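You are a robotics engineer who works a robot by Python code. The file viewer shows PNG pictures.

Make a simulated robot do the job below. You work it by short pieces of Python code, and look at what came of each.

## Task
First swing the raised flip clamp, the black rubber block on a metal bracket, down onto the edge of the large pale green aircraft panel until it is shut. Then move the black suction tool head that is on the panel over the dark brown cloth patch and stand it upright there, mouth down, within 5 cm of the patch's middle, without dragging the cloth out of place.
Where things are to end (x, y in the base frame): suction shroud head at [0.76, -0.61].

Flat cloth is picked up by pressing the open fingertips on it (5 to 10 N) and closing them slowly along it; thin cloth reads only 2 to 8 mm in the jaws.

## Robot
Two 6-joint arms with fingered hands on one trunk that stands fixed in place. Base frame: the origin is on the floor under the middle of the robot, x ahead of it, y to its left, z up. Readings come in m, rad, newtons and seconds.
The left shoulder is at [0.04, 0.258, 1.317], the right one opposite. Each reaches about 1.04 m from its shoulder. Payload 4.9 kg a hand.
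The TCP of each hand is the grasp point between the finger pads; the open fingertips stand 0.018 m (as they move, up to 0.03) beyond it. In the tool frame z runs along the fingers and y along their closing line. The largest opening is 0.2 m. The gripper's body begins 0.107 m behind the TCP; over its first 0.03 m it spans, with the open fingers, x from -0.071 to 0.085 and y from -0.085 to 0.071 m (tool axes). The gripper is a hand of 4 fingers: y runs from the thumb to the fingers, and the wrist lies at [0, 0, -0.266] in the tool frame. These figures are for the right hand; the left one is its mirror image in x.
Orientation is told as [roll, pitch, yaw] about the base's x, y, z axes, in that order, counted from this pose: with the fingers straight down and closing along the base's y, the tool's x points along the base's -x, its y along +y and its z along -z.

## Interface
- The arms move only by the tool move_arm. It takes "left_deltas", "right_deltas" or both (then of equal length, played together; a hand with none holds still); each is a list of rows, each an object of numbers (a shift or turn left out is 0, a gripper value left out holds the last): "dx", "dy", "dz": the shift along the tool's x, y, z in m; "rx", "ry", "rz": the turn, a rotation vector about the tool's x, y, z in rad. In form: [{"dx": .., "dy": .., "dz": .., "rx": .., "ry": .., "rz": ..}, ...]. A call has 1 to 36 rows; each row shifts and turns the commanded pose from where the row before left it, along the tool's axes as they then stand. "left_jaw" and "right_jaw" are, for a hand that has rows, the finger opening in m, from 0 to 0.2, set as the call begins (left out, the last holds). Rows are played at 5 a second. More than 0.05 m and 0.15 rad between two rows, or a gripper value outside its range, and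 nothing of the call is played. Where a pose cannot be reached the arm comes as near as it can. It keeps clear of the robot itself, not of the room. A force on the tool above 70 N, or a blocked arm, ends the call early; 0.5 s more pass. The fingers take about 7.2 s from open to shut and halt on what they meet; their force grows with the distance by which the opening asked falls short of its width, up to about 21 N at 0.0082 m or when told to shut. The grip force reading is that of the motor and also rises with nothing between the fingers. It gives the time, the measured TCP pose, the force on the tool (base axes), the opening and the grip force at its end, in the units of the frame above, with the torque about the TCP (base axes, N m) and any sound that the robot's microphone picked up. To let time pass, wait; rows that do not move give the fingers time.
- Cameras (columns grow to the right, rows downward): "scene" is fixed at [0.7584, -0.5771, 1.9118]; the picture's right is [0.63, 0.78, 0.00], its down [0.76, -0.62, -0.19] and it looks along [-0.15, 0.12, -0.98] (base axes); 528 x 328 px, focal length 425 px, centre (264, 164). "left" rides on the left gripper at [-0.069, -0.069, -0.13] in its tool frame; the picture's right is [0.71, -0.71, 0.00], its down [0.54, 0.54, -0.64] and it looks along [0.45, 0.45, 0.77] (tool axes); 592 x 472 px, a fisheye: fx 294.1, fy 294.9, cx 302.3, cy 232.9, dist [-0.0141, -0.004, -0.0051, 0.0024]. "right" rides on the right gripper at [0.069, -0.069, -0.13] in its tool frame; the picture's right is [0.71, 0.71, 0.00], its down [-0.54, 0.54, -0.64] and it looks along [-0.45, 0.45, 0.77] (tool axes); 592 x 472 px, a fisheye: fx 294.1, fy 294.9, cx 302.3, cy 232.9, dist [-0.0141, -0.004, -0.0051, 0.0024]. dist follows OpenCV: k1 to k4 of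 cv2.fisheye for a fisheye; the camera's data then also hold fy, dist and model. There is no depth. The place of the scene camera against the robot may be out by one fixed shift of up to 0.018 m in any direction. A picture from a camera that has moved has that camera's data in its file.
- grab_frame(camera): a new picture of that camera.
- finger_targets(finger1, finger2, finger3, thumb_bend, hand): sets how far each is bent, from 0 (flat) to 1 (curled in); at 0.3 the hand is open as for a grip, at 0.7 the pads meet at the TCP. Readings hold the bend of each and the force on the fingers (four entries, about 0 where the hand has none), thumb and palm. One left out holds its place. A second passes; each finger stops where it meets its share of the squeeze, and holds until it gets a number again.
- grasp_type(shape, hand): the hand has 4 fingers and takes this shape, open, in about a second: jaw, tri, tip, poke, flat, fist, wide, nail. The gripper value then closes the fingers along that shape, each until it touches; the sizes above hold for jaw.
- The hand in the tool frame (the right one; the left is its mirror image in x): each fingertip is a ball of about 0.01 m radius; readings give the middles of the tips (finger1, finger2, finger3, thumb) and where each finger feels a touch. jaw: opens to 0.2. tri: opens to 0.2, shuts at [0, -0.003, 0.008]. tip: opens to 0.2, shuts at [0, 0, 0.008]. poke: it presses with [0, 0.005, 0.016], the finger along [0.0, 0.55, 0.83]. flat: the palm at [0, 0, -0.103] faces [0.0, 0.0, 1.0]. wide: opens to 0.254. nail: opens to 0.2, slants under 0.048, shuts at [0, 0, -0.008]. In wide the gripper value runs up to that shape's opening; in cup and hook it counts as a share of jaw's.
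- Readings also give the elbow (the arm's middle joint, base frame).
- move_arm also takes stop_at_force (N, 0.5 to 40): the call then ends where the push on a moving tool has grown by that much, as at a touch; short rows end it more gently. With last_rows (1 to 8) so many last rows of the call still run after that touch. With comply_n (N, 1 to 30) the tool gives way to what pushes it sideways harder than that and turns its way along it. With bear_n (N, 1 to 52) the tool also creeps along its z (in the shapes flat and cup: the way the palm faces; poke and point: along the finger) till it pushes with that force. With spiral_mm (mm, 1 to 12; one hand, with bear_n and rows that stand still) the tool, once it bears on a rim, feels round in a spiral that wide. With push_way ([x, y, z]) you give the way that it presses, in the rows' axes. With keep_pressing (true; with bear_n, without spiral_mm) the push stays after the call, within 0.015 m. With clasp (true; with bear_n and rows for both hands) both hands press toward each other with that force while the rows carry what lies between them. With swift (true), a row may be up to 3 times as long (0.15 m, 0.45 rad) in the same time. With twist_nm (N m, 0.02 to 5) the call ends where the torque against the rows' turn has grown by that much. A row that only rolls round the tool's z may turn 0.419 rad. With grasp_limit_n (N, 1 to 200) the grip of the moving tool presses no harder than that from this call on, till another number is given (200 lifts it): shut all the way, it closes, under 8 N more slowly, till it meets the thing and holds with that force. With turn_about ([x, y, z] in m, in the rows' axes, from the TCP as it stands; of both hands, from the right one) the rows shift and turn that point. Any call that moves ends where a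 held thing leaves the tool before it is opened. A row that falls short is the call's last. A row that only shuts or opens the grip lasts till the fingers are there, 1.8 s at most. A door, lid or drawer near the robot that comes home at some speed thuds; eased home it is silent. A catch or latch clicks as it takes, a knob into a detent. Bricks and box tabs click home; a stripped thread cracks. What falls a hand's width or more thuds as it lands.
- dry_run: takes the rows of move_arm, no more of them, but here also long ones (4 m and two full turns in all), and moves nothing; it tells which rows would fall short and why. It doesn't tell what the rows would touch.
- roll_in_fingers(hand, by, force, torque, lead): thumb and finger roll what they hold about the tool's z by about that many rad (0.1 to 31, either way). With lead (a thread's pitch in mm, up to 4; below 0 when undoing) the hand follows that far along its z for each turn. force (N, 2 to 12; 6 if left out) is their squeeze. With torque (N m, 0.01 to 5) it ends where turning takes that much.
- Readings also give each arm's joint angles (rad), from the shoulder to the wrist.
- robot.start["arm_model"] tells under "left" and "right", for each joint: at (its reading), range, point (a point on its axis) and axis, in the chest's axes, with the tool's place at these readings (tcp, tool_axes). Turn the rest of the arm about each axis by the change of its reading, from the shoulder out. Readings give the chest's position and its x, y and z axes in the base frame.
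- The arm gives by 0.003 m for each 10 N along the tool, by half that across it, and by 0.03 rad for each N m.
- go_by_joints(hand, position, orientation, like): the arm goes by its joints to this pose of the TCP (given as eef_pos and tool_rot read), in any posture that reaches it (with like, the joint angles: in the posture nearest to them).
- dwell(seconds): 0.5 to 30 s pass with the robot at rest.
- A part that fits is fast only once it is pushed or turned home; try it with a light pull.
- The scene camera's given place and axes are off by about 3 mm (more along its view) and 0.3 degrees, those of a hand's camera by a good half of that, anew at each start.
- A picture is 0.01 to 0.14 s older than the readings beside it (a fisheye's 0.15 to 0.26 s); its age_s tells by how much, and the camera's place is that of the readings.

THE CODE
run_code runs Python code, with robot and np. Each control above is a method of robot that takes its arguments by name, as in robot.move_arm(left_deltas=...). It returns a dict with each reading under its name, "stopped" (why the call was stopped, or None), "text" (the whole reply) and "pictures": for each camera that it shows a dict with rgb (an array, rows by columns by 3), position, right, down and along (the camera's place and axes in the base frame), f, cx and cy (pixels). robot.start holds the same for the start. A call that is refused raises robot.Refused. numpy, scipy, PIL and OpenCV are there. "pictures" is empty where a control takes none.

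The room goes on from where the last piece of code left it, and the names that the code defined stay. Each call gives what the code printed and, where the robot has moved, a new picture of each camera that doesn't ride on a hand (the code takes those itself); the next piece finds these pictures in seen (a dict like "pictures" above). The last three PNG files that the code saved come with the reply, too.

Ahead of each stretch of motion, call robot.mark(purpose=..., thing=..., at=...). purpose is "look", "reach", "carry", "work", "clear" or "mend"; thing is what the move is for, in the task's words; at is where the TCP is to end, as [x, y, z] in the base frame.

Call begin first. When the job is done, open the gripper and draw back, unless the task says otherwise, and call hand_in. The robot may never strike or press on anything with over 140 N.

Request:
begin()

```text
The code runs in /workdir/runs/start0.
time: 0.0
left_eef_pos: [0.7378, 0.0014, 1.0926]
left_tool_rot: [0.0, -0.001, -0.462]
left_ft_force: [-0.6, 0.1, 0.1]
left_moment: [-0.02, 0.02, -0.02]
left_opening: 0.2
left_gripper_force: 0.1
left_shape: jaw
left_bend: [0.3, 0.3, 0.3, 0.3]
left_finger forces: [0.0, 0.0, 0.0, 0.1, 0.0, 0.0]
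left_fingertips: [[-0.11, -0.0001, 0.0079], [-0.0006, 0.11, 0.0078], [0.1105, 0.0004, 0.0081], [0.0005, -0.1108, 0.0079]]
left_joint angles: [1.23, -0.379, 0.0, 0.724, 0.927, -2.599, 2.478]
left_elbow: [0.377, 0.1199, 1.2327]
right_eef_pos: [0.4864, -0.5538, 1.005]
right_tool_rot: [0.0, 0.0, -0.46]
right_ft_force: [0.2, -0.3, 0.0]
right_moment: [-0.03, 0.01, -0.01]
right_opening: 0.1999
right_gripper_force: 0.0
right_shape: jaw
right_bend: [0.3, 0.3, 0.3, 0.3]
right_finger forces: [0.0, 0.0, 0.0, 0.1, 0.0, 0.0]
right_fingertips: [[0.1088, -0.0002, 0.0079], [0.0008, 0.1085, 0.0079], [-0.1093, -0.0001, 0.0085], [0.0, -0.1094, 0.008]]
right_joint angles: [-0.403, 1.991, 0.0, 1.777, -1.599, 1.286, 1.885]
right_elbow: [0.1283, -0.6019, 1.444]
chest position: [0.0001, 0.0004, 1.3161]
chest axes: [[1.0, 0.0, 0.0], [0.0, 1.0, 0.0], [0.0, 0.0, 1.0]]
at 0 s; pictures: scene
```

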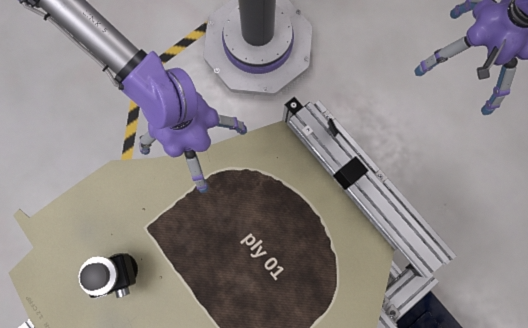

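```python
from PIL import Image
import json
print(robot.start.keys())
print(robot.start['arm_model'])
P={}
for c in ['scene','left','right']:
    r=robot.grab_frame(camera=c)
    p=r['pictures'][c]; P[c]=p
    print(c,{k:v for k,v in p.items() if k!='rgb'})
    im=Image.fromarray(p['rgb']); s=3 if c=='scene' else 2
    im.resize((im.width*s,im.height*s),Image.LANCZOS).save(c+'.png')
```

```text
dict_keys(['stopped', 'text', 'time', 'left_eef_pos', 'left_tool_rot', 'left_ft_force', 'left_moment', 'left_opening', 'left_gripper_force', 'left_shape', 'left_bend', 'left_finger forces', 'left_fingertips', 'left_joint angles', 'left_elbow', 'right_eef_pos', 'right_tool_rot', 'right_ft_force', 'right_moment', 'right_opening', 'right_gripper_force', 'right_shape', 'right_bend', 'right_finger forces', 'right_fingertips', 'right_joint angles', 'right_elbow', 'chest position', 'chest axes', 'pictures', 'arm_model'])
{'left': {'at': [1.23028, -0.37961, 0.0, 0.72484, 0.92712, -2.59914, 2.47837], 'range': [[-1.15192, 2.96706], [-0.40143, 2.56563], [0.0, 0.0], [0.03491, 2.51327], [-2.86234, 2.86234], [-2.86234, 2.86234], [-3.00197, 3.00197]], 'point': [[0.04, 0.1817, 0.0], [0.04, 0.2581, 0.0], [0.138, 0.2166, -0.0347], [0.3776, 0.1198, -0.0849], [0.5001, 0.0765, -0.0648], [0.7373, 0.0014, 0.0415], [0.7374, 0.0015, -0.0135]], 'axis': [[0.0, -1.0, 0.0], [0.334, 0.0, 0.9426], [0.0, 0.0, 0.0], [-0.3493, -0.9288, 0.1238], [-0.8768, 0.2774, -0.3927], [-0.8489, -0.1738, 0.4991], [-0.0011, -0.001, 1.0]], 'slides': [False, False, False, False, False, False, False], 'tcp': [0.7376, 0.0017, -0.2242], 'tool_axes': [[-0.8953, 0.4455, -0.0006], [0.4455, 0.8953, 0.0013], [0.0011, 0.001, -1.0]]}, 'right': {'at': [-0.403, 1.99194, 0.0, 1.77605, -1.59872, 1.28631, 1.88426], 'range': [[-1.15192, 2.96706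], [-0.40143, 2.56563], [0.0, 0.0], [0.03491, 2.51327], [-2.86234, 2.86234], [-2.86234, 2.86234], [-3.00197, 3.00197]], 'point': [[0.04, -0.1817, 0.0], [0.04, -0.2581, 0.0], [0.058, -0.3603, 0.0421], [0.13, -0.5987, 0.1275], [0.2517, -0.6043, 0.0783], [0.4865, -0.554, -0.0463], [0.4865, -0.554, -0.1013]], 'axis': [[0.0, -1.0, 0.0], [-0.9199, 0.0, 0.3922], [0.0, 0.0, 0.0], [0.3579, 0.4088, 0.8395], [0.8679, 0.186, -0.4606], [0.1274, 0.8565, -0.5001], [0.0, 0.0001, -1.0]], 'slides': [False, False, False, False, False, False, False], 'tcp': [0.4865, -0.554, -0.3121], 'tool_axes': [[-0.8956, 0.445, 0.0], [0.445, 0.8956, 0.0001], [0.0, 0.0001, -1.0]]}}
scene {'position': array([ 0.7584, -0.5771,  1.9118]), 'right': array([0.6274, 0.7787, 0.    ]), 'down': array([ 0.7642, -0.6158, -0.1917]), 'along': array([-0.1493,  0.1203, -0.9815]), 'f': 425.2, 'cx': 264.0, 'cy': 164.0, 'age_s': 0.019}
left {'position': array([ 0.7694, -0.0918,  1.2223]), 'right': array([-0.9479, -0.3187, -0.0021]), 'down': array([-0.2454,  0.7254,  0.6431]), 'along': array([-0.2034,  0.61  , -0.7659]), 'f': 294.1, 'cx': 302.3, 'cy': 232.9, 'fy': 294.9, 'dist': array([-0.0141, -0.004 , -0.0051,  0.0024]), 'model': 'fisheye', 'age_s': 0.203}
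right {'position': array([ 0.3934, -0.585 ,  1.1343]), 'right': array([-0.3187,  0.9479,  0.    ]), 'down': array([0.7254, 0.2439, 0.6437]), 'along': array([ 0.61  ,  0.2052, -0.7653]), 'f': 294.1, 'cx': 302.3, 'cy': 232.9, 'fy': 294.9, 'dist': array([-0.0141, -0.004 , -0.0051,  0.0024]), 'model': 'fisheye', 'age_s': 0.167}
at 0 s; pictures: scene.png, left.png, right.png
```

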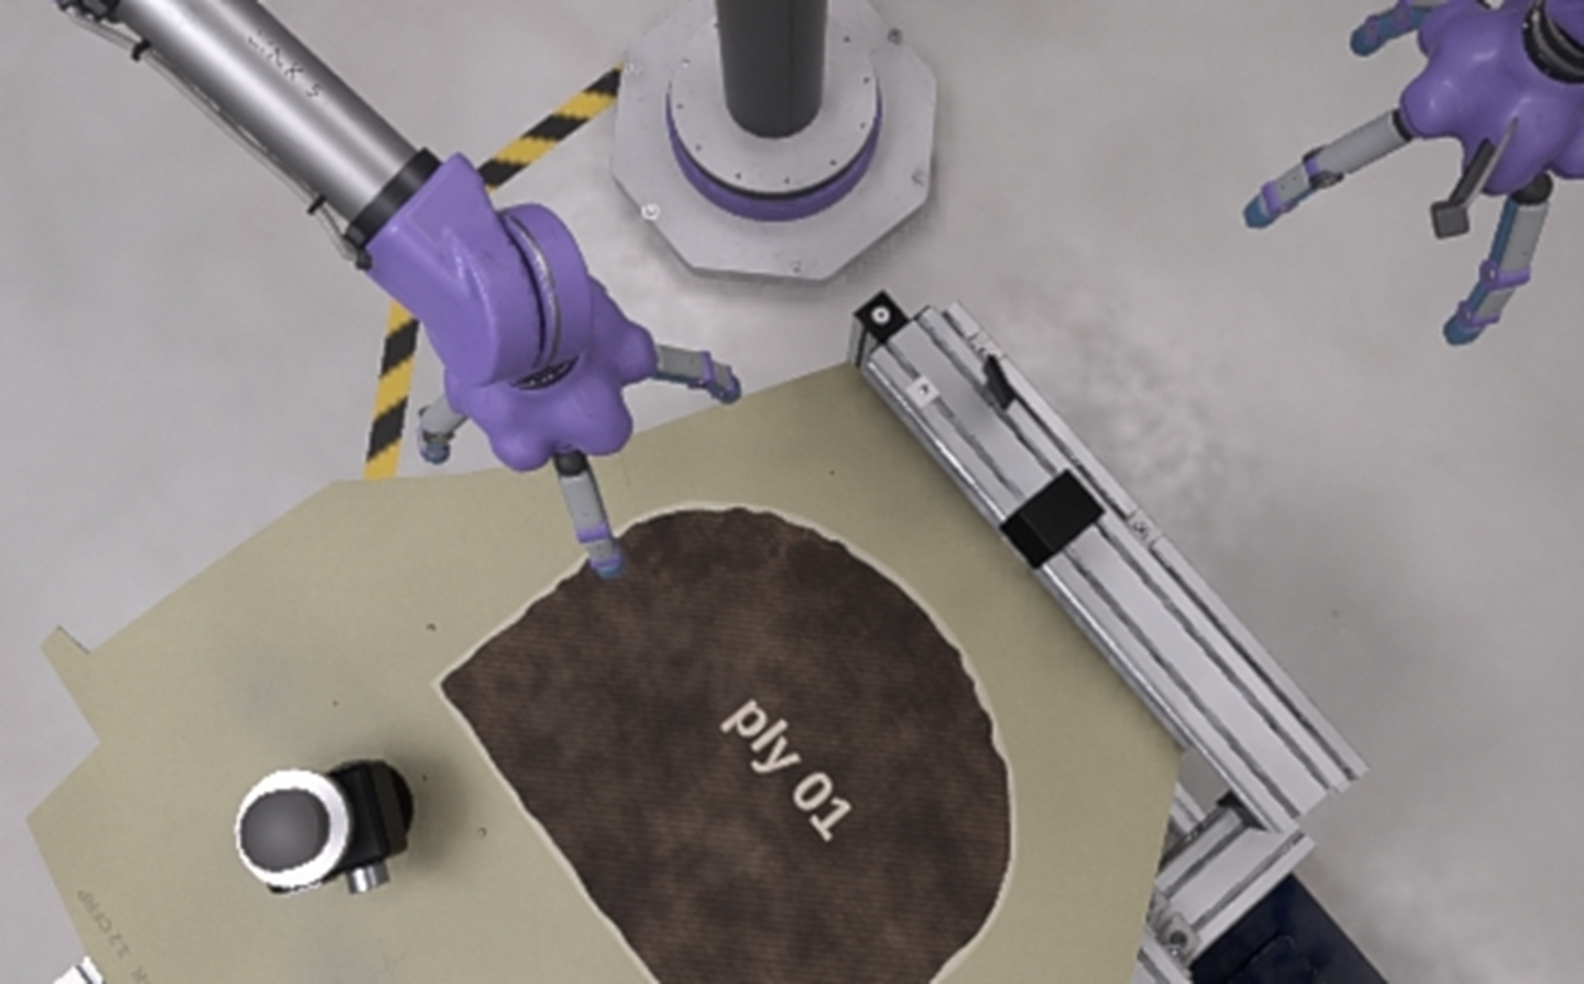

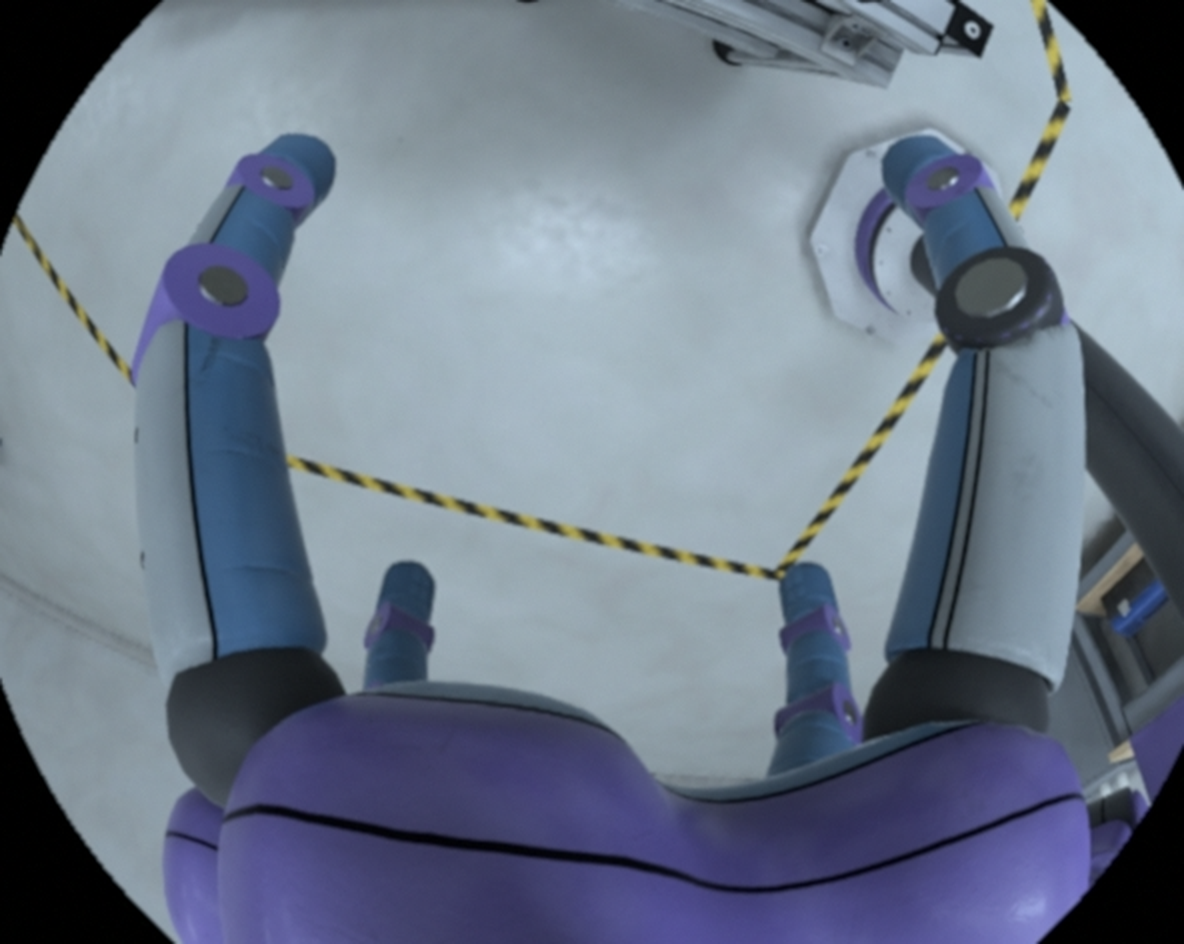

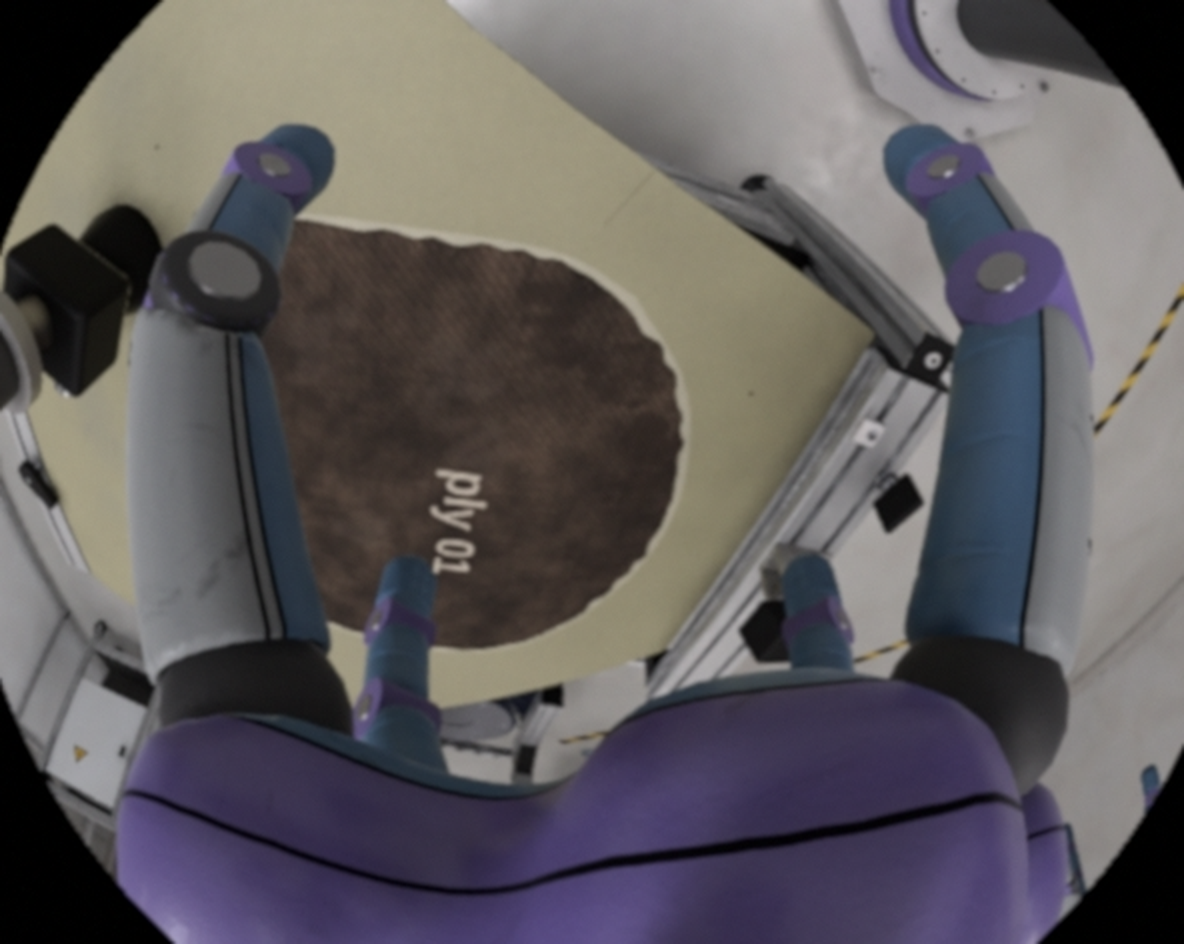

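```python
import cv2
def ray(p,u,v):
    if p.get('model')=='fisheye':
        K=np.array([[p['f'],0,p['cx']],[0,p['fy'],p['cy']],[0,0,1.]])
        xd=(u-p['cx'])/p['f']; yd=(v-p['cy'])/p['fy']; rd=np.hypot(xd,yd); th=rd; k=p['dist']
        for i in range(30):
            th=rd/(1+k[0]*th**2+k[1]*th**4+k[2]*th**6+k[3]*th**8)
        d=np.array([np.sin(th)*xd/rd,np.sin(th)*yd/rd,np.cos(th)])
    else:
        d=np.array([(u-p['cx'])/p['f'],(v-p['cy'])/p['f'],1.])
    w=d[0]*np.array(p['right'])+d[1]*np.array(p['down'])+d[2]*np.array(p['along'])
    return np.array(p['position']),w/np.linalg.norm(w)
def proj(p,X):
    d=np.array(X)-p['position']; x,y,z=d@p['right'],d@p['down'],d@p['along']
    if p.get('model')=='fisheye':
        r=np.hypot(x,y); th=np.arctan2(r,z);k=p['dist']
        td=th*(1+k[0]*th**2+k[1]*th**4+k[2]*th**6+k[3]*th**8)
        return np.array([p['cx']+p['f']*td*x/r,p['cy']+p['fy']*td*y/r])
    return np.array([p['cx']+p['f']*x/z,p['cy']+p['f']*y/z])
def tri(*obs):
    A=np.zeros((3,3));b=np.zeros(3);R=[]
    for p,u,v in obs:
        o,d=ray(p,u,v);M=np.eye(3)-np.outer(d,d);A+=M;b+=M@o;R.append((o,M))
    X=np.linalg.solve(A,b)
    return X.round(4),[round(float(np.linalg.norm(M@(X-o))),4) for o,M in R]
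def onz(p,u,v,z):
    o,d=ray(p,u,v);return (o+d*(z-o[2])/d[2]).round(4)
from PIL import ImageDraw
def crop(p,box,s,name,gamma=1.0,pts=(),grid=10):
    a=p['rgb'].astype(float)/255
    im=Image.fromarray((a**gamma*255).astype(np.uint8)).crop(box)
    im=im.resize((im.width*s,im.height*s),Image.BICUBIC)
    d=ImageDraw.Draw(im)
    for x in range((box[0]//grid+1)*grid,box[2],grid):
        X=(x-box[0]+.5)*s; d.line([X,0,X,8],fill='red'); d.text((X+2,8),str(x),fill='red')
    for y in range((box[1]//grid+1)*grid,box[3],grid):
        Y=(y-box[1]+.5)*s; d.line([0,Y,8,Y],fill='red'); d.text((10,Y-4),str(y),fill='red')
    for q in pts:
        u,v=proj(p,q); X=(u-box[0]+.5)*s;Y=(v-box[1]+.5)*s
        d.ellipse([X-2,Y-2,X+2,Y+2],fill='lime')
    im.save(name)
def avg(c,n=8):
    ps=[robot.grab_frame(camera=c)['pictures'][c] for i in range(n)]
    p=dict(ps[-1]); p['rgb']=np.mean([q['rgb'] for q in ps],0).astype(np.uint8); return p
S0=avg('scene');R0=avg('right');L0=avg('left')
crop(S0,(275,85,405,215),8,'a.png',0.6)
crop(R0,(340,150,490,350),6,'b.png',0.6)
crop(S0,(65,235,155,315),10,'c.png',0.6)
```

```text
at 0 s; pictures: a.png, b.png, c.png
```

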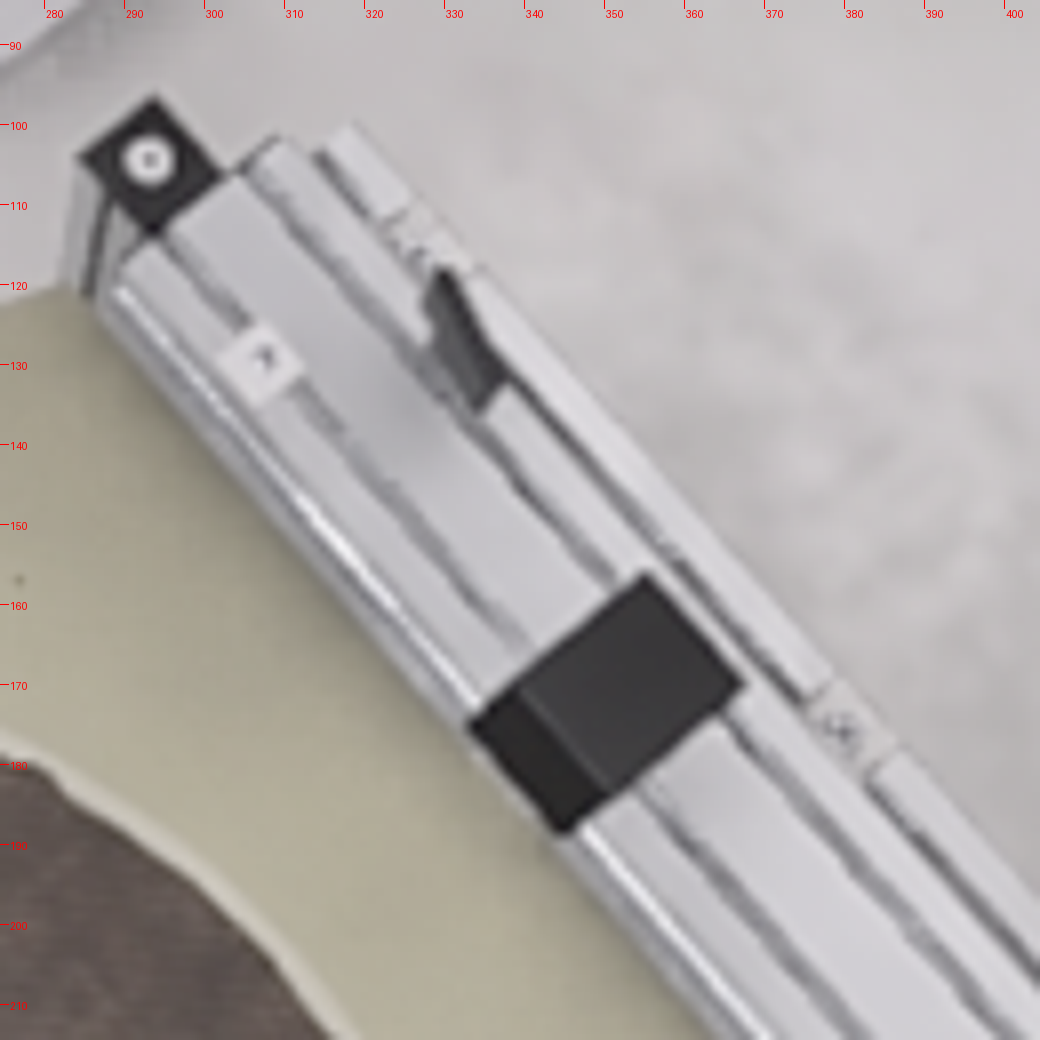

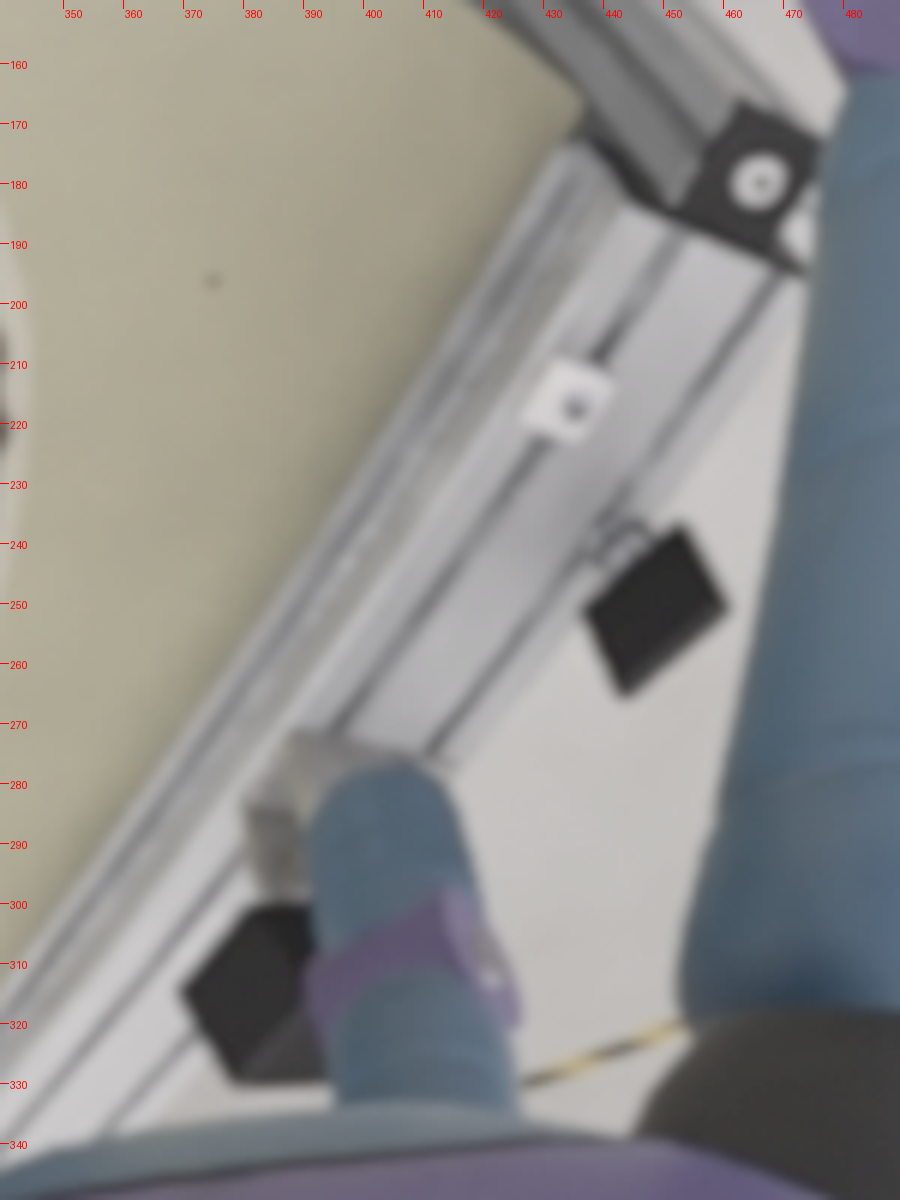

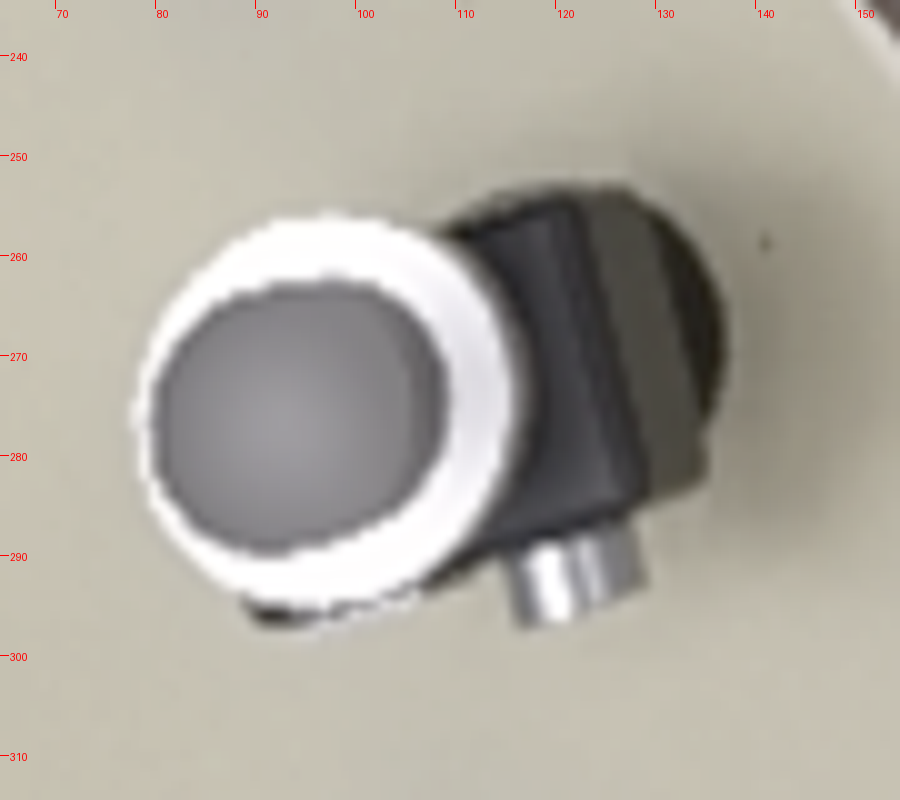

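```python
print('post screw',tri((S0,293.2,104.3),(R0,466,179.7)), tri((S0,293.2,104.3),(L0,486,15)), tri((R0,466,179.7),(L0,486,15)))
print('plate screw',tri((S0,307.5,129),(R0,435.3,217)))
print('hole',tri((S0,277,156.8),(R0,375,196.2)))
print('hole2',tri((S0,143.3,208.7),(R0,78.3,73)))
print('blk top corner',tri((S0,350.7,183.8),(R0,378,330.5)))
print('blk low corner',tri((S0,345,189),(R0,369.5,314.5)))
print('blk low corner2',tri((S0,332.7,175),(R0,382,300)))
print('flag',tri((S0,330.5,117.5),(R0,461,250.5)),tri((S0,338,131.5),(R0,443.5,266)))
crop(R0,(0,80,110,220),8,'a.png',0.5)
crop(L0,(240,0,520,70),5,'b.png',0.6)
crop(R0,(355,255,435,345),12,'c.png',0.5)
```

```text
post screw (array([ 0.5013, -0.2633,  0.7549]), [0.0022, 0.0022]) (array([ 0.5004, -0.261 ,  0.7468]), [0.0028, 0.0028]) (array([ 0.5044, -0.2608,  0.7495]), [0.0003, 0.0003])
plate screw (array([ 0.5835, -0.2803,  0.7624]), [0.0019, 0.0019])
hole (array([ 0.5897, -0.3957,  0.7516]), [0.0021, 0.0021])
hole2 (array([ 0.484 , -0.7639,  0.8922]), [0.0281, 0.0281])
blk top corner (array([ 0.7737, -0.3147,  0.8713]), [0.0008, 0.0008])
blk low corner (array([ 0.7751, -0.3262,  0.8373]), [0.0007, 0.0007])
blk low corner2 (array([ 0.728 , -0.3271,  0.8383]), [0.0006, 0.0006])
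flag (array([ 0.6046, -0.2222,  0.8057]), [0.0019, 0.0019]) (array([ 0.647 , -0.2322,  0.806 ]), [0.0019, 0.0019])
at 0 s; pictures: a.png, b.png, c.png
```

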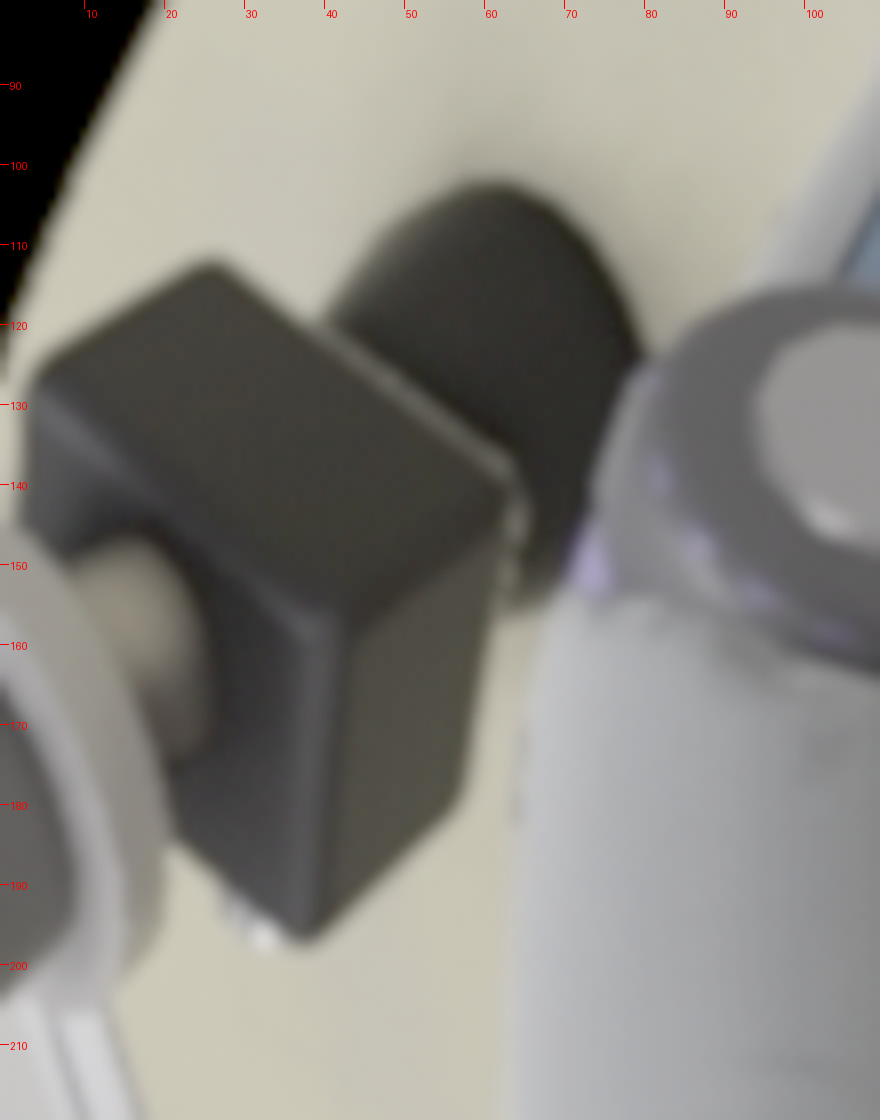

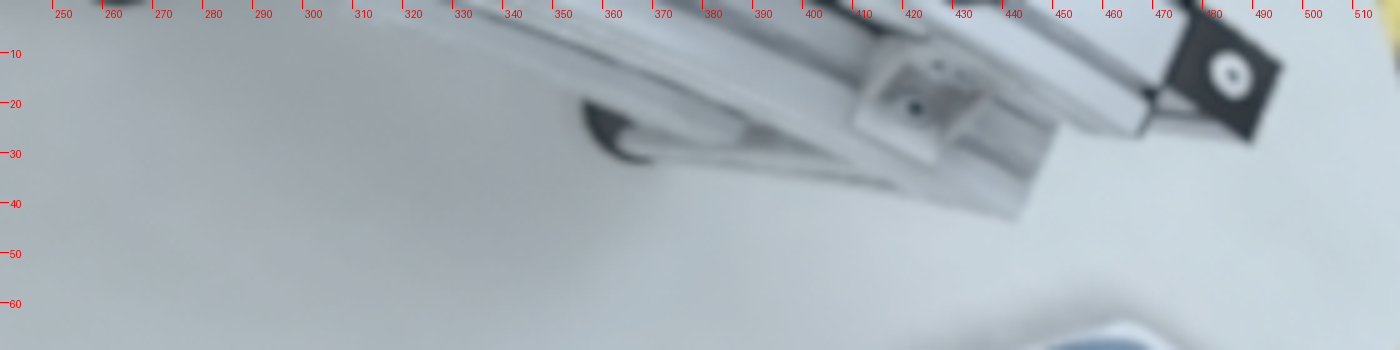

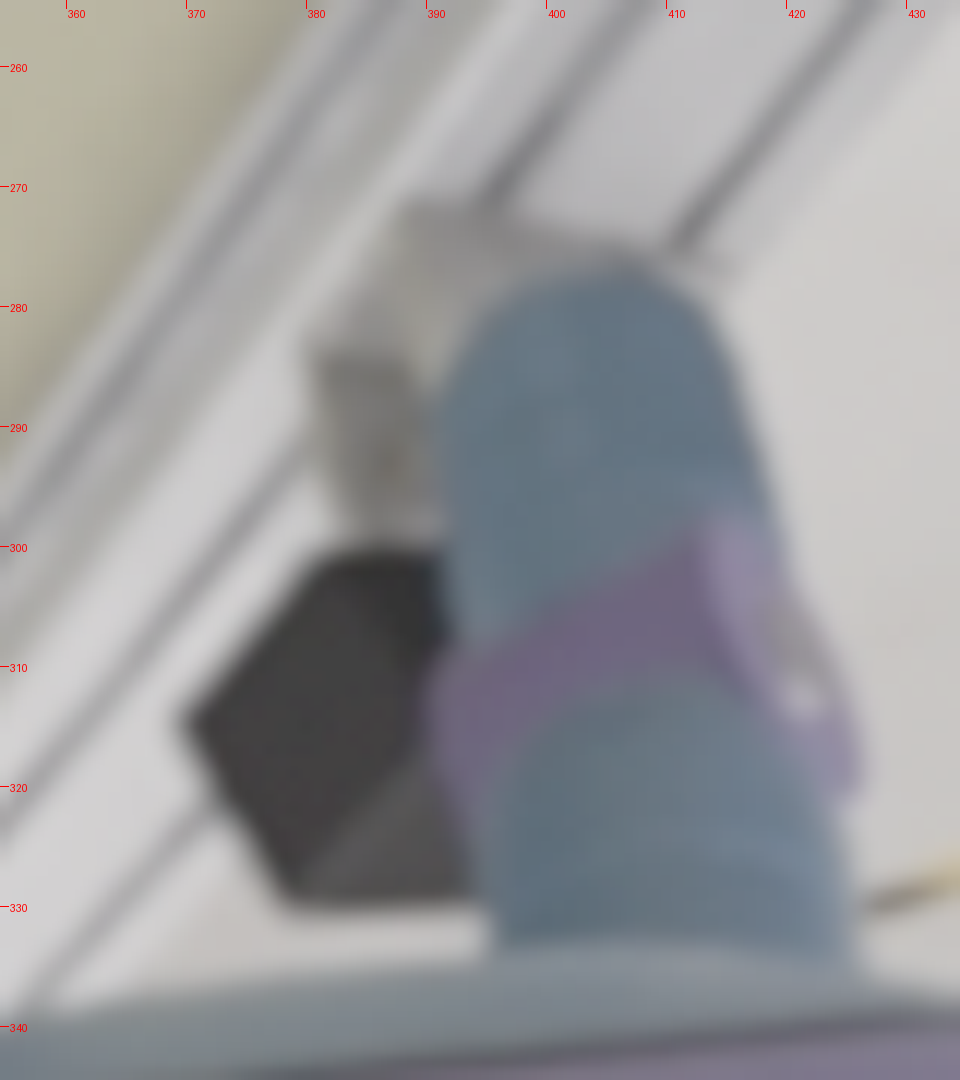

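```python
print('box top A',tri((S0,121.5,254.8),(R0,39,158)))
print('box top B',tri((S0,128.5,285),(R0,37.5,197)))
print('box bot B',tri((S0,135,282.5),(R0,57.5,180)))
print('box bot A',tri((S0,128,254),(R0,63,141)))
for q in [(143.3,208.7),(111.3,234),(141,258.7),(160.5,277)]:
    print(q,tri((S0,*q),(R0,78.3,73)),onz(S0,*q,0.76))
for z in (0.9,0.93,0.96,1.0): print(z,onz(S0,96.7,276,z),onz(S0,93,276.5,z))
for z in (0.74,0.76,0.78,0.8): print(z,onz(S0,137,268,z),onz(S0,121,269,z),onz(R0,61,102,z),onz(R0,79,124,z),onz(R0,65,156,z))
crop(S0,(130,150,350,328),5,'a.png',0.7,grid=20)
crop(R0,(130,90,360,340),5,'b.png',0.7,grid=20)
```

```text
box top A (array([ 0.565 , -0.845 ,  0.9068]), [0.0005, 0.0005])
box top B (array([ 0.6306, -0.8717,  0.9021]), [0.0009, 0.0009])
box bot B (array([ 0.6307, -0.8681,  0.8579]), [0.0021, 0.0021])
box bot A (array([ 0.5652, -0.8432,  0.86  ]), [0.0007, 0.0007])
(143.3, 208.7) (array([ 0.484 , -0.7639,  0.8922]), [0.0281, 0.0281]) [ 0.4743 -0.7674  0.76  ]
(111.3, 234) (array([ 0.4891, -0.8595,  0.8084]), [0.0021, 0.0021]) [ 0.4755 -0.8735  0.76  ]
(141, 258.7) (array([ 0.5402, -0.8815,  0.7392]), [0.0423, 0.0423]) [ 0.5778 -0.8494  0.76  ]
(160.5, 277) (array([ 0.5792, -0.893 ,  0.7033]), [0.0753, 0.0753]) [ 0.648  -0.8369  0.76  ]
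0.9 [ 0.5673 -0.9186  0.9   ] [ 0.5629 -0.9259  0.9   ]
0.93 [ 0.573  -0.9085  0.93  ] [ 0.5687 -0.9155  0.93  ]
0.96 [ 0.5787 -0.8983  0.96  ] [ 0.5745 -0.9052  0.96  ]
1.0 [ 0.5862 -0.8848  1.    ] [ 0.5822 -0.8914  1.    ]
0.74 [ 0.5877 -0.8767  0.74  ] [ 0.563  -0.9116  0.74  ] [ 0.5649 -0.956   0.74  ] [ 0.6013 -0.9107  0.74  ] [ 0.672  -0.9533  0.74  ]
0.76 [ 0.5906 -0.8716  0.76  ] [ 0.5663 -0.9058  0.76  ] [ 0.5562 -0.9372  0.76  ] [ 0.5908 -0.8942  0.76  ] [ 0.6578 -0.9346  0.76  ]
0.78 [ 0.5936 -0.8664  0.78  ] [ 0.5696 -0.9001  0.78  ] [ 0.5475 -0.9184  0.78  ] [ 0.5802 -0.8777  0.78  ] [ 0.6437 -0.9159  0.78  ]
0.8 [ 0.5965 -0.8613  0.8   ] [ 0.573  -0.8944  0.8   ] [ 0.5388 -0.8996  0.8   ] [ 0.5697 -0.8611  0.8   ] [ 0.6296 -0.8972  0.8   ]
at 0 s; pictures: a.png, b.png
```

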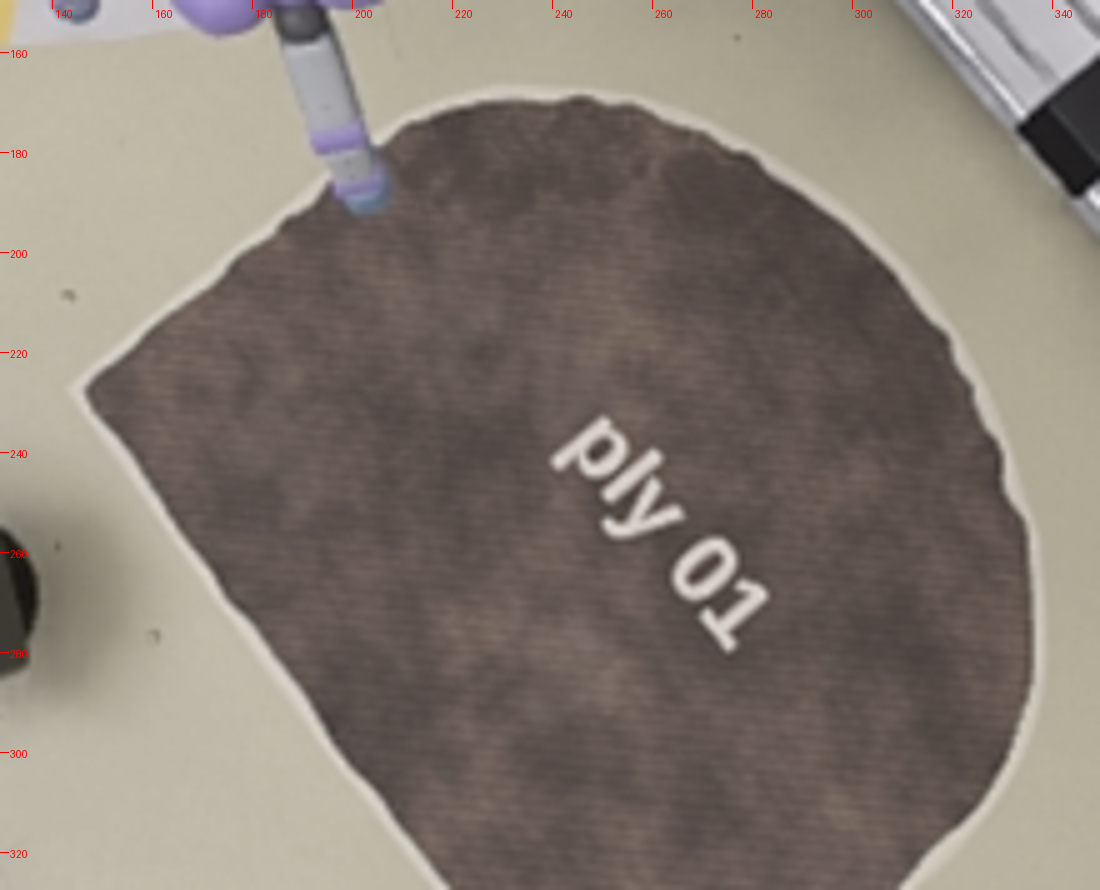

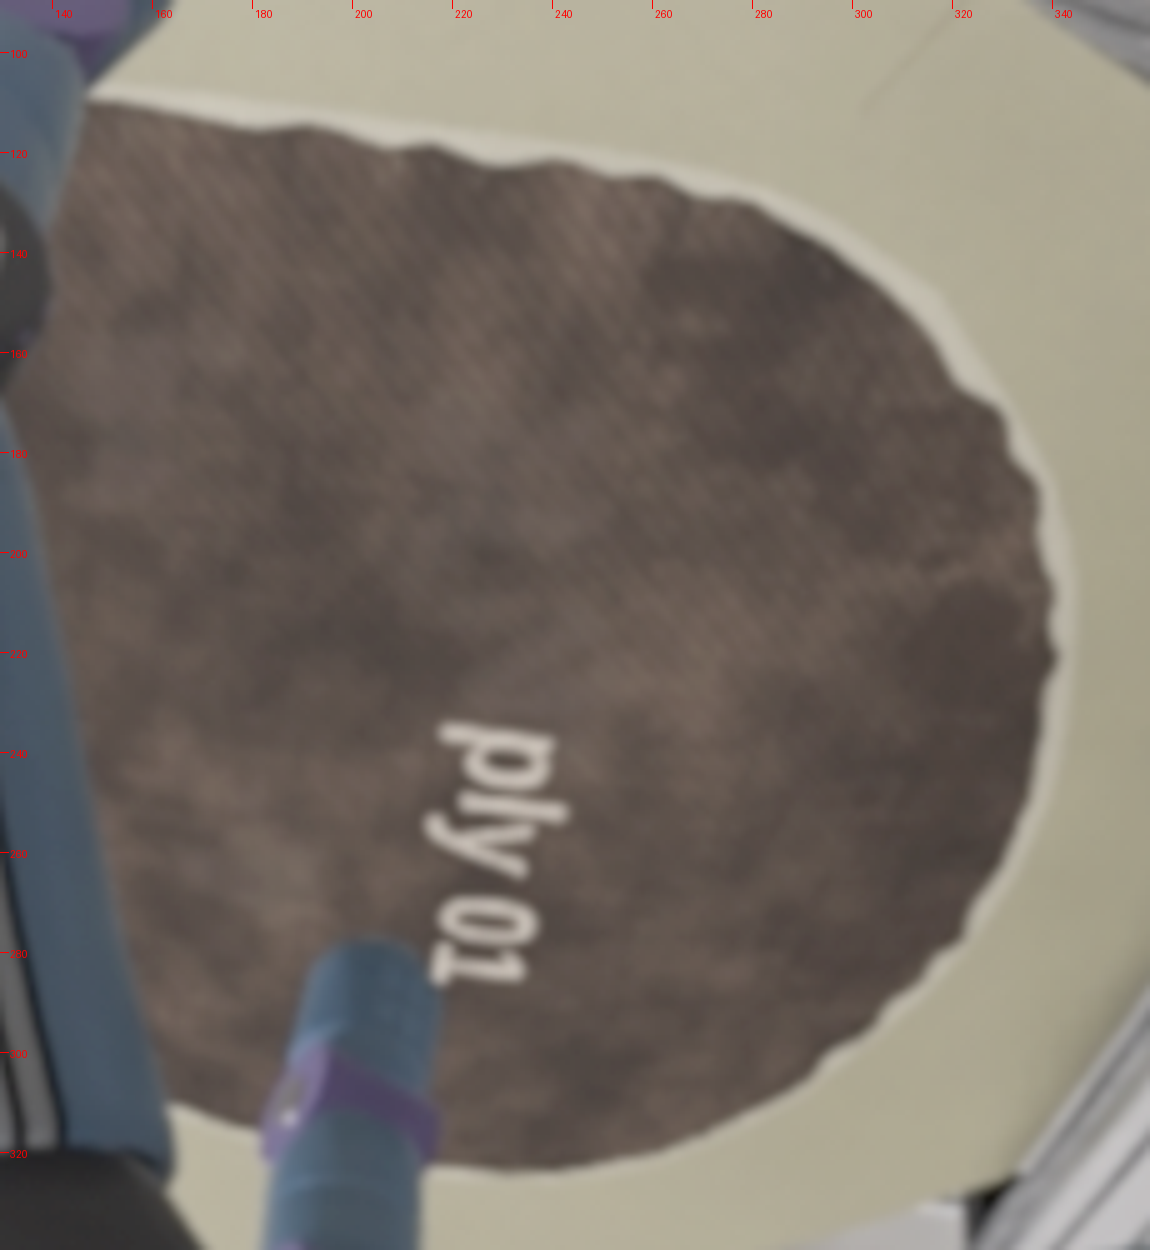

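```python
print(tri((S0,240.7,242.5),(R0,217.5,236)),tri((S0,250.8,233.5),(R0,240,238)),tri((S0,259.8,241),(R0,243,252)),tri((S0,276.3,279.5),(R0,216.5,286)),tri((S0,283,269.5),(R0,234.5,284.5)))
from scipy.ndimage import map_coordinates,gaussian_filter
def projN(p,X):
    d=X-p['position']; x,y,z=d@p['right'],d@p['down'],d@p['along']
    if p.get('model')=='fisheye':
        r=np.hypot(x,y); th=np.arctan2(r,z);k=p['dist']
        td=th*(1+k[0]*th**2+k[1]*th**4+k[2]*th**6+k[3]*th**8)
        return p['cx']+p['f']*td*x/r,p['cy']+p['fy']*td*y/r
    return p['cx']+p['f']*x/z,p['cy']+p['f']*y/z
def samp(p,X):
    u,v=projN(p,X); return map_coordinates(gaussian_filter(p['rgb'][...,0].astype(float),0.8),[v,u],order=1)
g=np.stack(np.meshgrid(np.arange(-.035,.036,.002),np.arange(-.035,.036,.002)),-1).reshape(-1,2)
for x in (0.58,0.66,0.76,0.82):
    o=[]
    for y in (-0.48,-0.55,-0.61,-0.67):
        best=[]
        for z in np.arange(0.72,0.84,0.001):
            X=np.c_[g[:,0]+x,g[:,1]+y,z-0.15*g[:,1]]
            best.append((np.corrcoef(samp(S0,X),samp(R0,X))[0,1],z))
        o.append(np.round(max(best),3))
    print(x,o)
from scipy.spatial.transform import Rotation as Rot
Rb=np.diag([-1.,1,-1])
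def Rof(rpy): return Rot.from_euler('xyz',rpy).as_matrix()@Rb
def rpyof(R): return Rot.from_matrix(R@Rb).as_euler('xyz')
print(Rof([0,0,-0.46]))
AM=robot.start['arm_model']['right']; CH=np.array([0,0,1.317])
def fk(q,full=False):
    T=np.eye(4);pts=[]
    for i in range(7):
        a=np.array(AM['axis'][i]);p=np.array(AM['point'][i])
        pts.append(T[:3,:3]@p+T[:3,3]+CH)
        if np.linalg.norm(a)<.5: continue
        Ri=Rot.from_rotvec(a/np.linalg.norm(a)*(q[i]-AM['at'][i])).as_matrix()
        Ti=np.eye(4);Ti[:3,:3]=Ri;Ti[:3,3]=p-Ri@p;T=T@Ti
    pos=T[:3,:3]@np.array(AM['tcp'])+T[:3,3]+CH; R=T[:3,:3]@np.array(AM['tool_axes']).T
    return (pos,R,pts) if full else (pos,R)
from scipy.optimize import least_squares
idx=[0,1,3,4,5,6]
def ik(pos,R,q0):
    lo=np.array([AM['range'][i][0] for i in idx]);hi=np.array([AM['range'][i][1] for i in idx])
    def mk(x): q=np.zeros(7);q[idx]=x;return q
    def f(x):
        p,r=fk(mk(x));return np.r_[p-pos,0.3*Rot.from_matrix(r@R.T).as_rotvec()]
    s=least_squares(f,np.clip(np.array(q0)[idx],lo+1e-4,hi-1e-4),bounds=(lo,hi));return mk(s.x).round(3),round(float(np.linalg.norm(s.fun)),4)
q0=np.array(robot.start['right_joint angles'])
for e in (0.035,0.2,0.4,0.6):
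    q=q0.copy();q[3]=e;print(e,np.linalg.norm(fk(q,True)[2][5]-fk(q,True)[2][1]))
```

```text
(array([ 0.7116, -0.6173,  0.7956]), [0.0006, 0.0006]) (array([ 0.7098, -0.5823,  0.7892]), [0.0002, 0.0002]) (array([ 0.7394, -0.574 ,  0.7884]), [0.0019, 0.0019]) (array([ 0.8412, -0.6042,  0.7921]), [0.0006, 0.0006]) (array([ 0.8332, -0.5733,  0.7846]), [0.0013, 0.0013])
0.58 [array([0.985, 0.778]), array([0.961, 0.788]), array([0.93 , 0.797]), array([0.971, 0.803])]
0.66 [array([0.96 , 0.771]), array([0.983, 0.786]), array([0.994, 0.794]), array([0.989, 0.802])]
0.76 [array([0.987, 0.772]), array([0.985, 0.785]), array([0.983, 0.794]), array([0.98 , 0.799])]
0.82 [array([0.981, 0.772]), array([0.977, 0.785]), array([0.93 , 0.794]), array([0.85 , 0.799])]
[[-0.8960525   0.44394811  0.        ]
 [ 0.44394811  0.8960525   0.        ]
 [ 0.          0.         -1.        ]]
0.035 0.7720173747919946
0.2 0.7736845731200968
0.4 0.7686582750567222
0.6 0.7559597041184213
at 0 s; pictures: none, as the robot has not moved
```

```python
from scipy.spatial.transform import Slerp
from scipy.interpolate import CubicSpline
last=robot.start
def cur(): return np.array(last['right_eef_pos']),Rof(last['right_tool_rot'])
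def rows_from(poses,start=None):
    p,R=start or cur(); rows=[]
    for p2,R2 in poses:
        d=R.T@(np.array(p2)-p); r=Rot.from_matrix(R.T@R2).as_rotvec()
        rows.append(dict(dx=float(d[0]),dy=float(d[1]),dz=float(d[2]),rx=float(r[0]),ry=float(r[1]),rz=float(r[2]))); p,R=np.array(p2),R2
    return rows
def path(wps,R2,n,start=None,rot_span=(0,1),ease=True):
    p,R=start or cur(); W=np.array([p]+[np.array(w) for w in wps])
    s=np.r_[0,np.cumsum(np.linalg.norm(np.diff(W,axis=0),axis=1))]; s/=s[-1]
    cs=CubicSpline(s,W,bc_type='natural'); sl=Slerp([0,1],Rot.from_matrix([R,R2])); out=[]
    for i in range(1,n+1):
        t=i/n
        if ease: t=0.4*t+0.6*(t*t*(3-2*t))
        a=np.clip((t-rot_span[0])/(rot_span[1]-rot_span[0]),0,1)
        out.append((cs(t),sl(a).as_matrix()))
    return out
def show(r):
    print('stopped:',r['stopped'])
    print('\n'.join(l for l in r['text'].split('\n') if not l.startswith('left') and not l.startswith('chest')))
def go(poses,**kw):
    global last
    last=robot.move_arm(right_deltas=rows_from(poses),**kw); show(last); return last
Rp=Rof([-0.1,-0.1,0])
for p in [(0.751,-0.21,0.92),(0.751,-0.22,0.84),(0.751,-0.3,0.89),(0.751,-0.38,0.81)]: print(ik(np.array(p),Rp,q0))
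ps=path([(0.59,-0.33,0.96)],Rof([-0.05,-0.1,-0.25]),9)
print(robot.dry_run(right_deltas=rows_from(ps))['text'])
```

```text
(array([-0.795,  2.566,  0.   ,  1.833,  0.08 ,  0.213,  0.877]), 0.243)
(array([-0.948,  2.566,  0.   ,  1.807, -1.913, -0.131,  3.002]), 0.252)
(array([-0.9  ,  2.566,  0.   ,  1.683, -0.111,  0.274,  1.007]), 0.1961)
(array([-1.107,  2.566,  0.   ,  1.484,  0.072,  0.3  ,  0.784]), 0.1707)
right hand would fall short: row 5, 6, 7, 8, 9 (row 5: joint 2 at its end (1 is at the shoulder); short by 0.01 m and 0.017 rad; no clear posture reaches the last pose from here; it does with the tool turned by [0.244, -0.07, 0.035] rad about the base axes)
right fingertips at the last pose, as now bent (base frame): [[0.486, -0.304, 0.941], [0.619, -0.225, 0.947], [0.696, -0.358, 0.963], [0.563, -0.437, 0.957]]
at 0 s; pictures: scene
```

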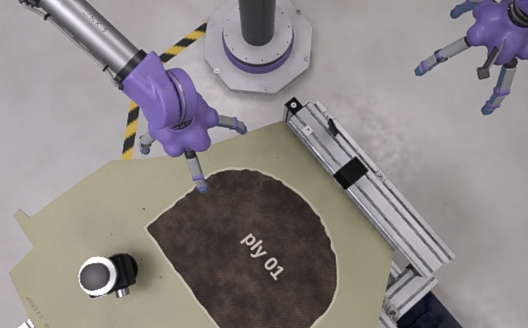

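```python
AMs=robot.start['arm_model']
def rotm(a,t):
    K=np.array([[0,-a[2],a[1]],[a[2],0,-a[0]],[-a[1],a[0],0]]);return np.eye(3)+np.sin(t)*K+(1-np.cos(t))*K@K
def fk(q,full=False,h='right'):
    A=AMs[h];Rr=np.eye(3);t=np.zeros(3);pts=[]
    for i in range(7):
        a=np.array(A['axis'][i]);p=np.array(A['point'][i])
        pts.append(Rr@p+t+CH)
        if i==2: continue
        Ri=rotm(a/np.linalg.norm(a),q[i]-A['at'][i]); t=t+Rr@(p-Ri@p);Rr=Rr@Ri
    pos=Rr@np.array(A['tcp'])+t+CH; R=Rr@np.array(A['tool_axes']).T
    return (pos,R,pts) if full else (pos,R)
def ik(pos,R,q0,h='right'):
    A=AMs[h]
    lo=np.array([A['range'][i][0] for i in idx]);hi=np.array([A['range'][i][1] for i in idx])
    def mk(x): q=np.zeros(7);q[idx]=x;return q
    def f(x):
        p,r=fk(mk(x),h=h);return np.r_[p-pos,0.2*(r-R).ravel()]
    s=least_squares(f,np.clip(np.array(q0)[idx],lo+1e-4,hi-1e-4),bounds=(lo,hi),max_nfev=60);return mk(s.x).round(3),round(float(np.linalg.norm(s.fun)),4)
rng=np.random.default_rng(0)
def allik(pos,R,h='right',n=25):
    A=AMs[h];out=[];best=9
    for k in range(n):
        q=np.array([rng.uniform(*r) for r in A['range']]);q,e=ik(np.array(pos),R,q,h);best=min(best,e)
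        if e<0.002 and not any(np.abs(q-o).max()<0.05 for o in out): out.append(q)
    return out,best
for p in [(0.4864,-0.5538,1.005)]:
    for q in allik(p,Rof([0,0,-0.46]))[0]: print(p,q,fk(q,True)[2][3].round(2))
for p in [(0.751,-0.22,0.84),(0.751,-0.38,0.81)]:
    o,b=allik(p,Rp)
    print(b)
    for q in o: print(p,q,fk(q,True)[2][3].round(2))
```

```text
(0.4864, -0.5538, 1.005) [-0.402  1.992  0.     1.777 -1.6    1.287  1.884] [ 0.13 -0.6   1.44]
(0.4864, -0.5538, 1.005) [ 0.196  1.15   0.     1.777 -2.816  2.343  1.356] [ 0.1  -0.6   1.17]
(0.4864, -0.5538, 1.005) [-0.402  1.992  0.     1.777  2.26  -1.287 -0.54 ] [ 0.13 -0.6   1.44]
(0.4864, -0.5538, 1.005) [ 0.196  1.15   0.     1.777  2.066 -2.343 -0.046] [ 0.1  -0.6   1.17]
0.0
(0.751, -0.22, 0.84) [ 0.791 -0.101  0.     0.919  2.313  1.98   0.977] [ 0.33 -0.22  1.08]
(0.751, -0.22, 0.84) [ 0.791 -0.101  0.     0.919  0.473 -1.98  -0.863] [ 0.33 -0.22  1.08]
0.0
(0.751, -0.38, 0.81) [0.8   0.143 0.    0.823 2.571 1.838 0.898] [ 0.33 -0.31  1.08]
(0.751, -0.38, 0.81) [ 0.8    0.143  0.     0.823  0.59  -1.838 -1.083] [ 0.33 -0.31  1.08]
at 0 s; pictures: none, as the robot has not moved
```

```python
def tiltR(az,t,yaw):
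    ax=np.array([np.sin(az),-np.cos(az),0]); return Rot.from_rotvec(ax*t).as_matrix()@Rof([0,0,yaw])
print(tiltR(-0.87,0.36,0)[:,2])
for nm,p,R in [('head',(0.578,-0.897,0.93),tiltR(-0.87,0.38,-0.09)),('place',(0.76,-0.595,0.92),Rot.from_rotvec([-0.18,0,0]).as_matrix()@tiltR(-0.45,0.38,0.33))]:
    o,b=allik(p,R)
    for q in o: print(nm,q,fk(q,True)[2][3].round(2))
tips=np.array([[.11,0,.008],[0,.11,.008],[-.11,0,.008],[0,-.11,.008]])
pm=np.array((0.62,-0.31,0.97));Rm=Rof([0,-0.1,-0.2])
o,b=allik(pm,Rm)
for q in o:
    print('target',q)
    for t in np.linspace(0,1,11):
        p,R,pts=fk(q0+(q-q0)*t,True); T=p+tips@R.T
        print(round(t,1),p.round(2),R[:,2].round(2),'wrist',pts[5].round(2),'minz',T[:,2].min().round(2),'miny',T[:,1].min().round(2))
```

```text
[ 0.22715578 -0.26925339 -0.93589682]
head [ 0.745  0.925  0.     0.668  0.996 -1.511 -1.712] [ 0.22 -0.56  1.17]
place [ 0.727  0.434  0.     1.062  0.591 -1.689 -1.644] [ 0.29 -0.42  1.09]
place [0.727 0.434 0.    1.062 2.706 1.689 0.471] [ 0.29 -0.42  1.09]
at 0 s; pictures: none, as the robot has not moved
```

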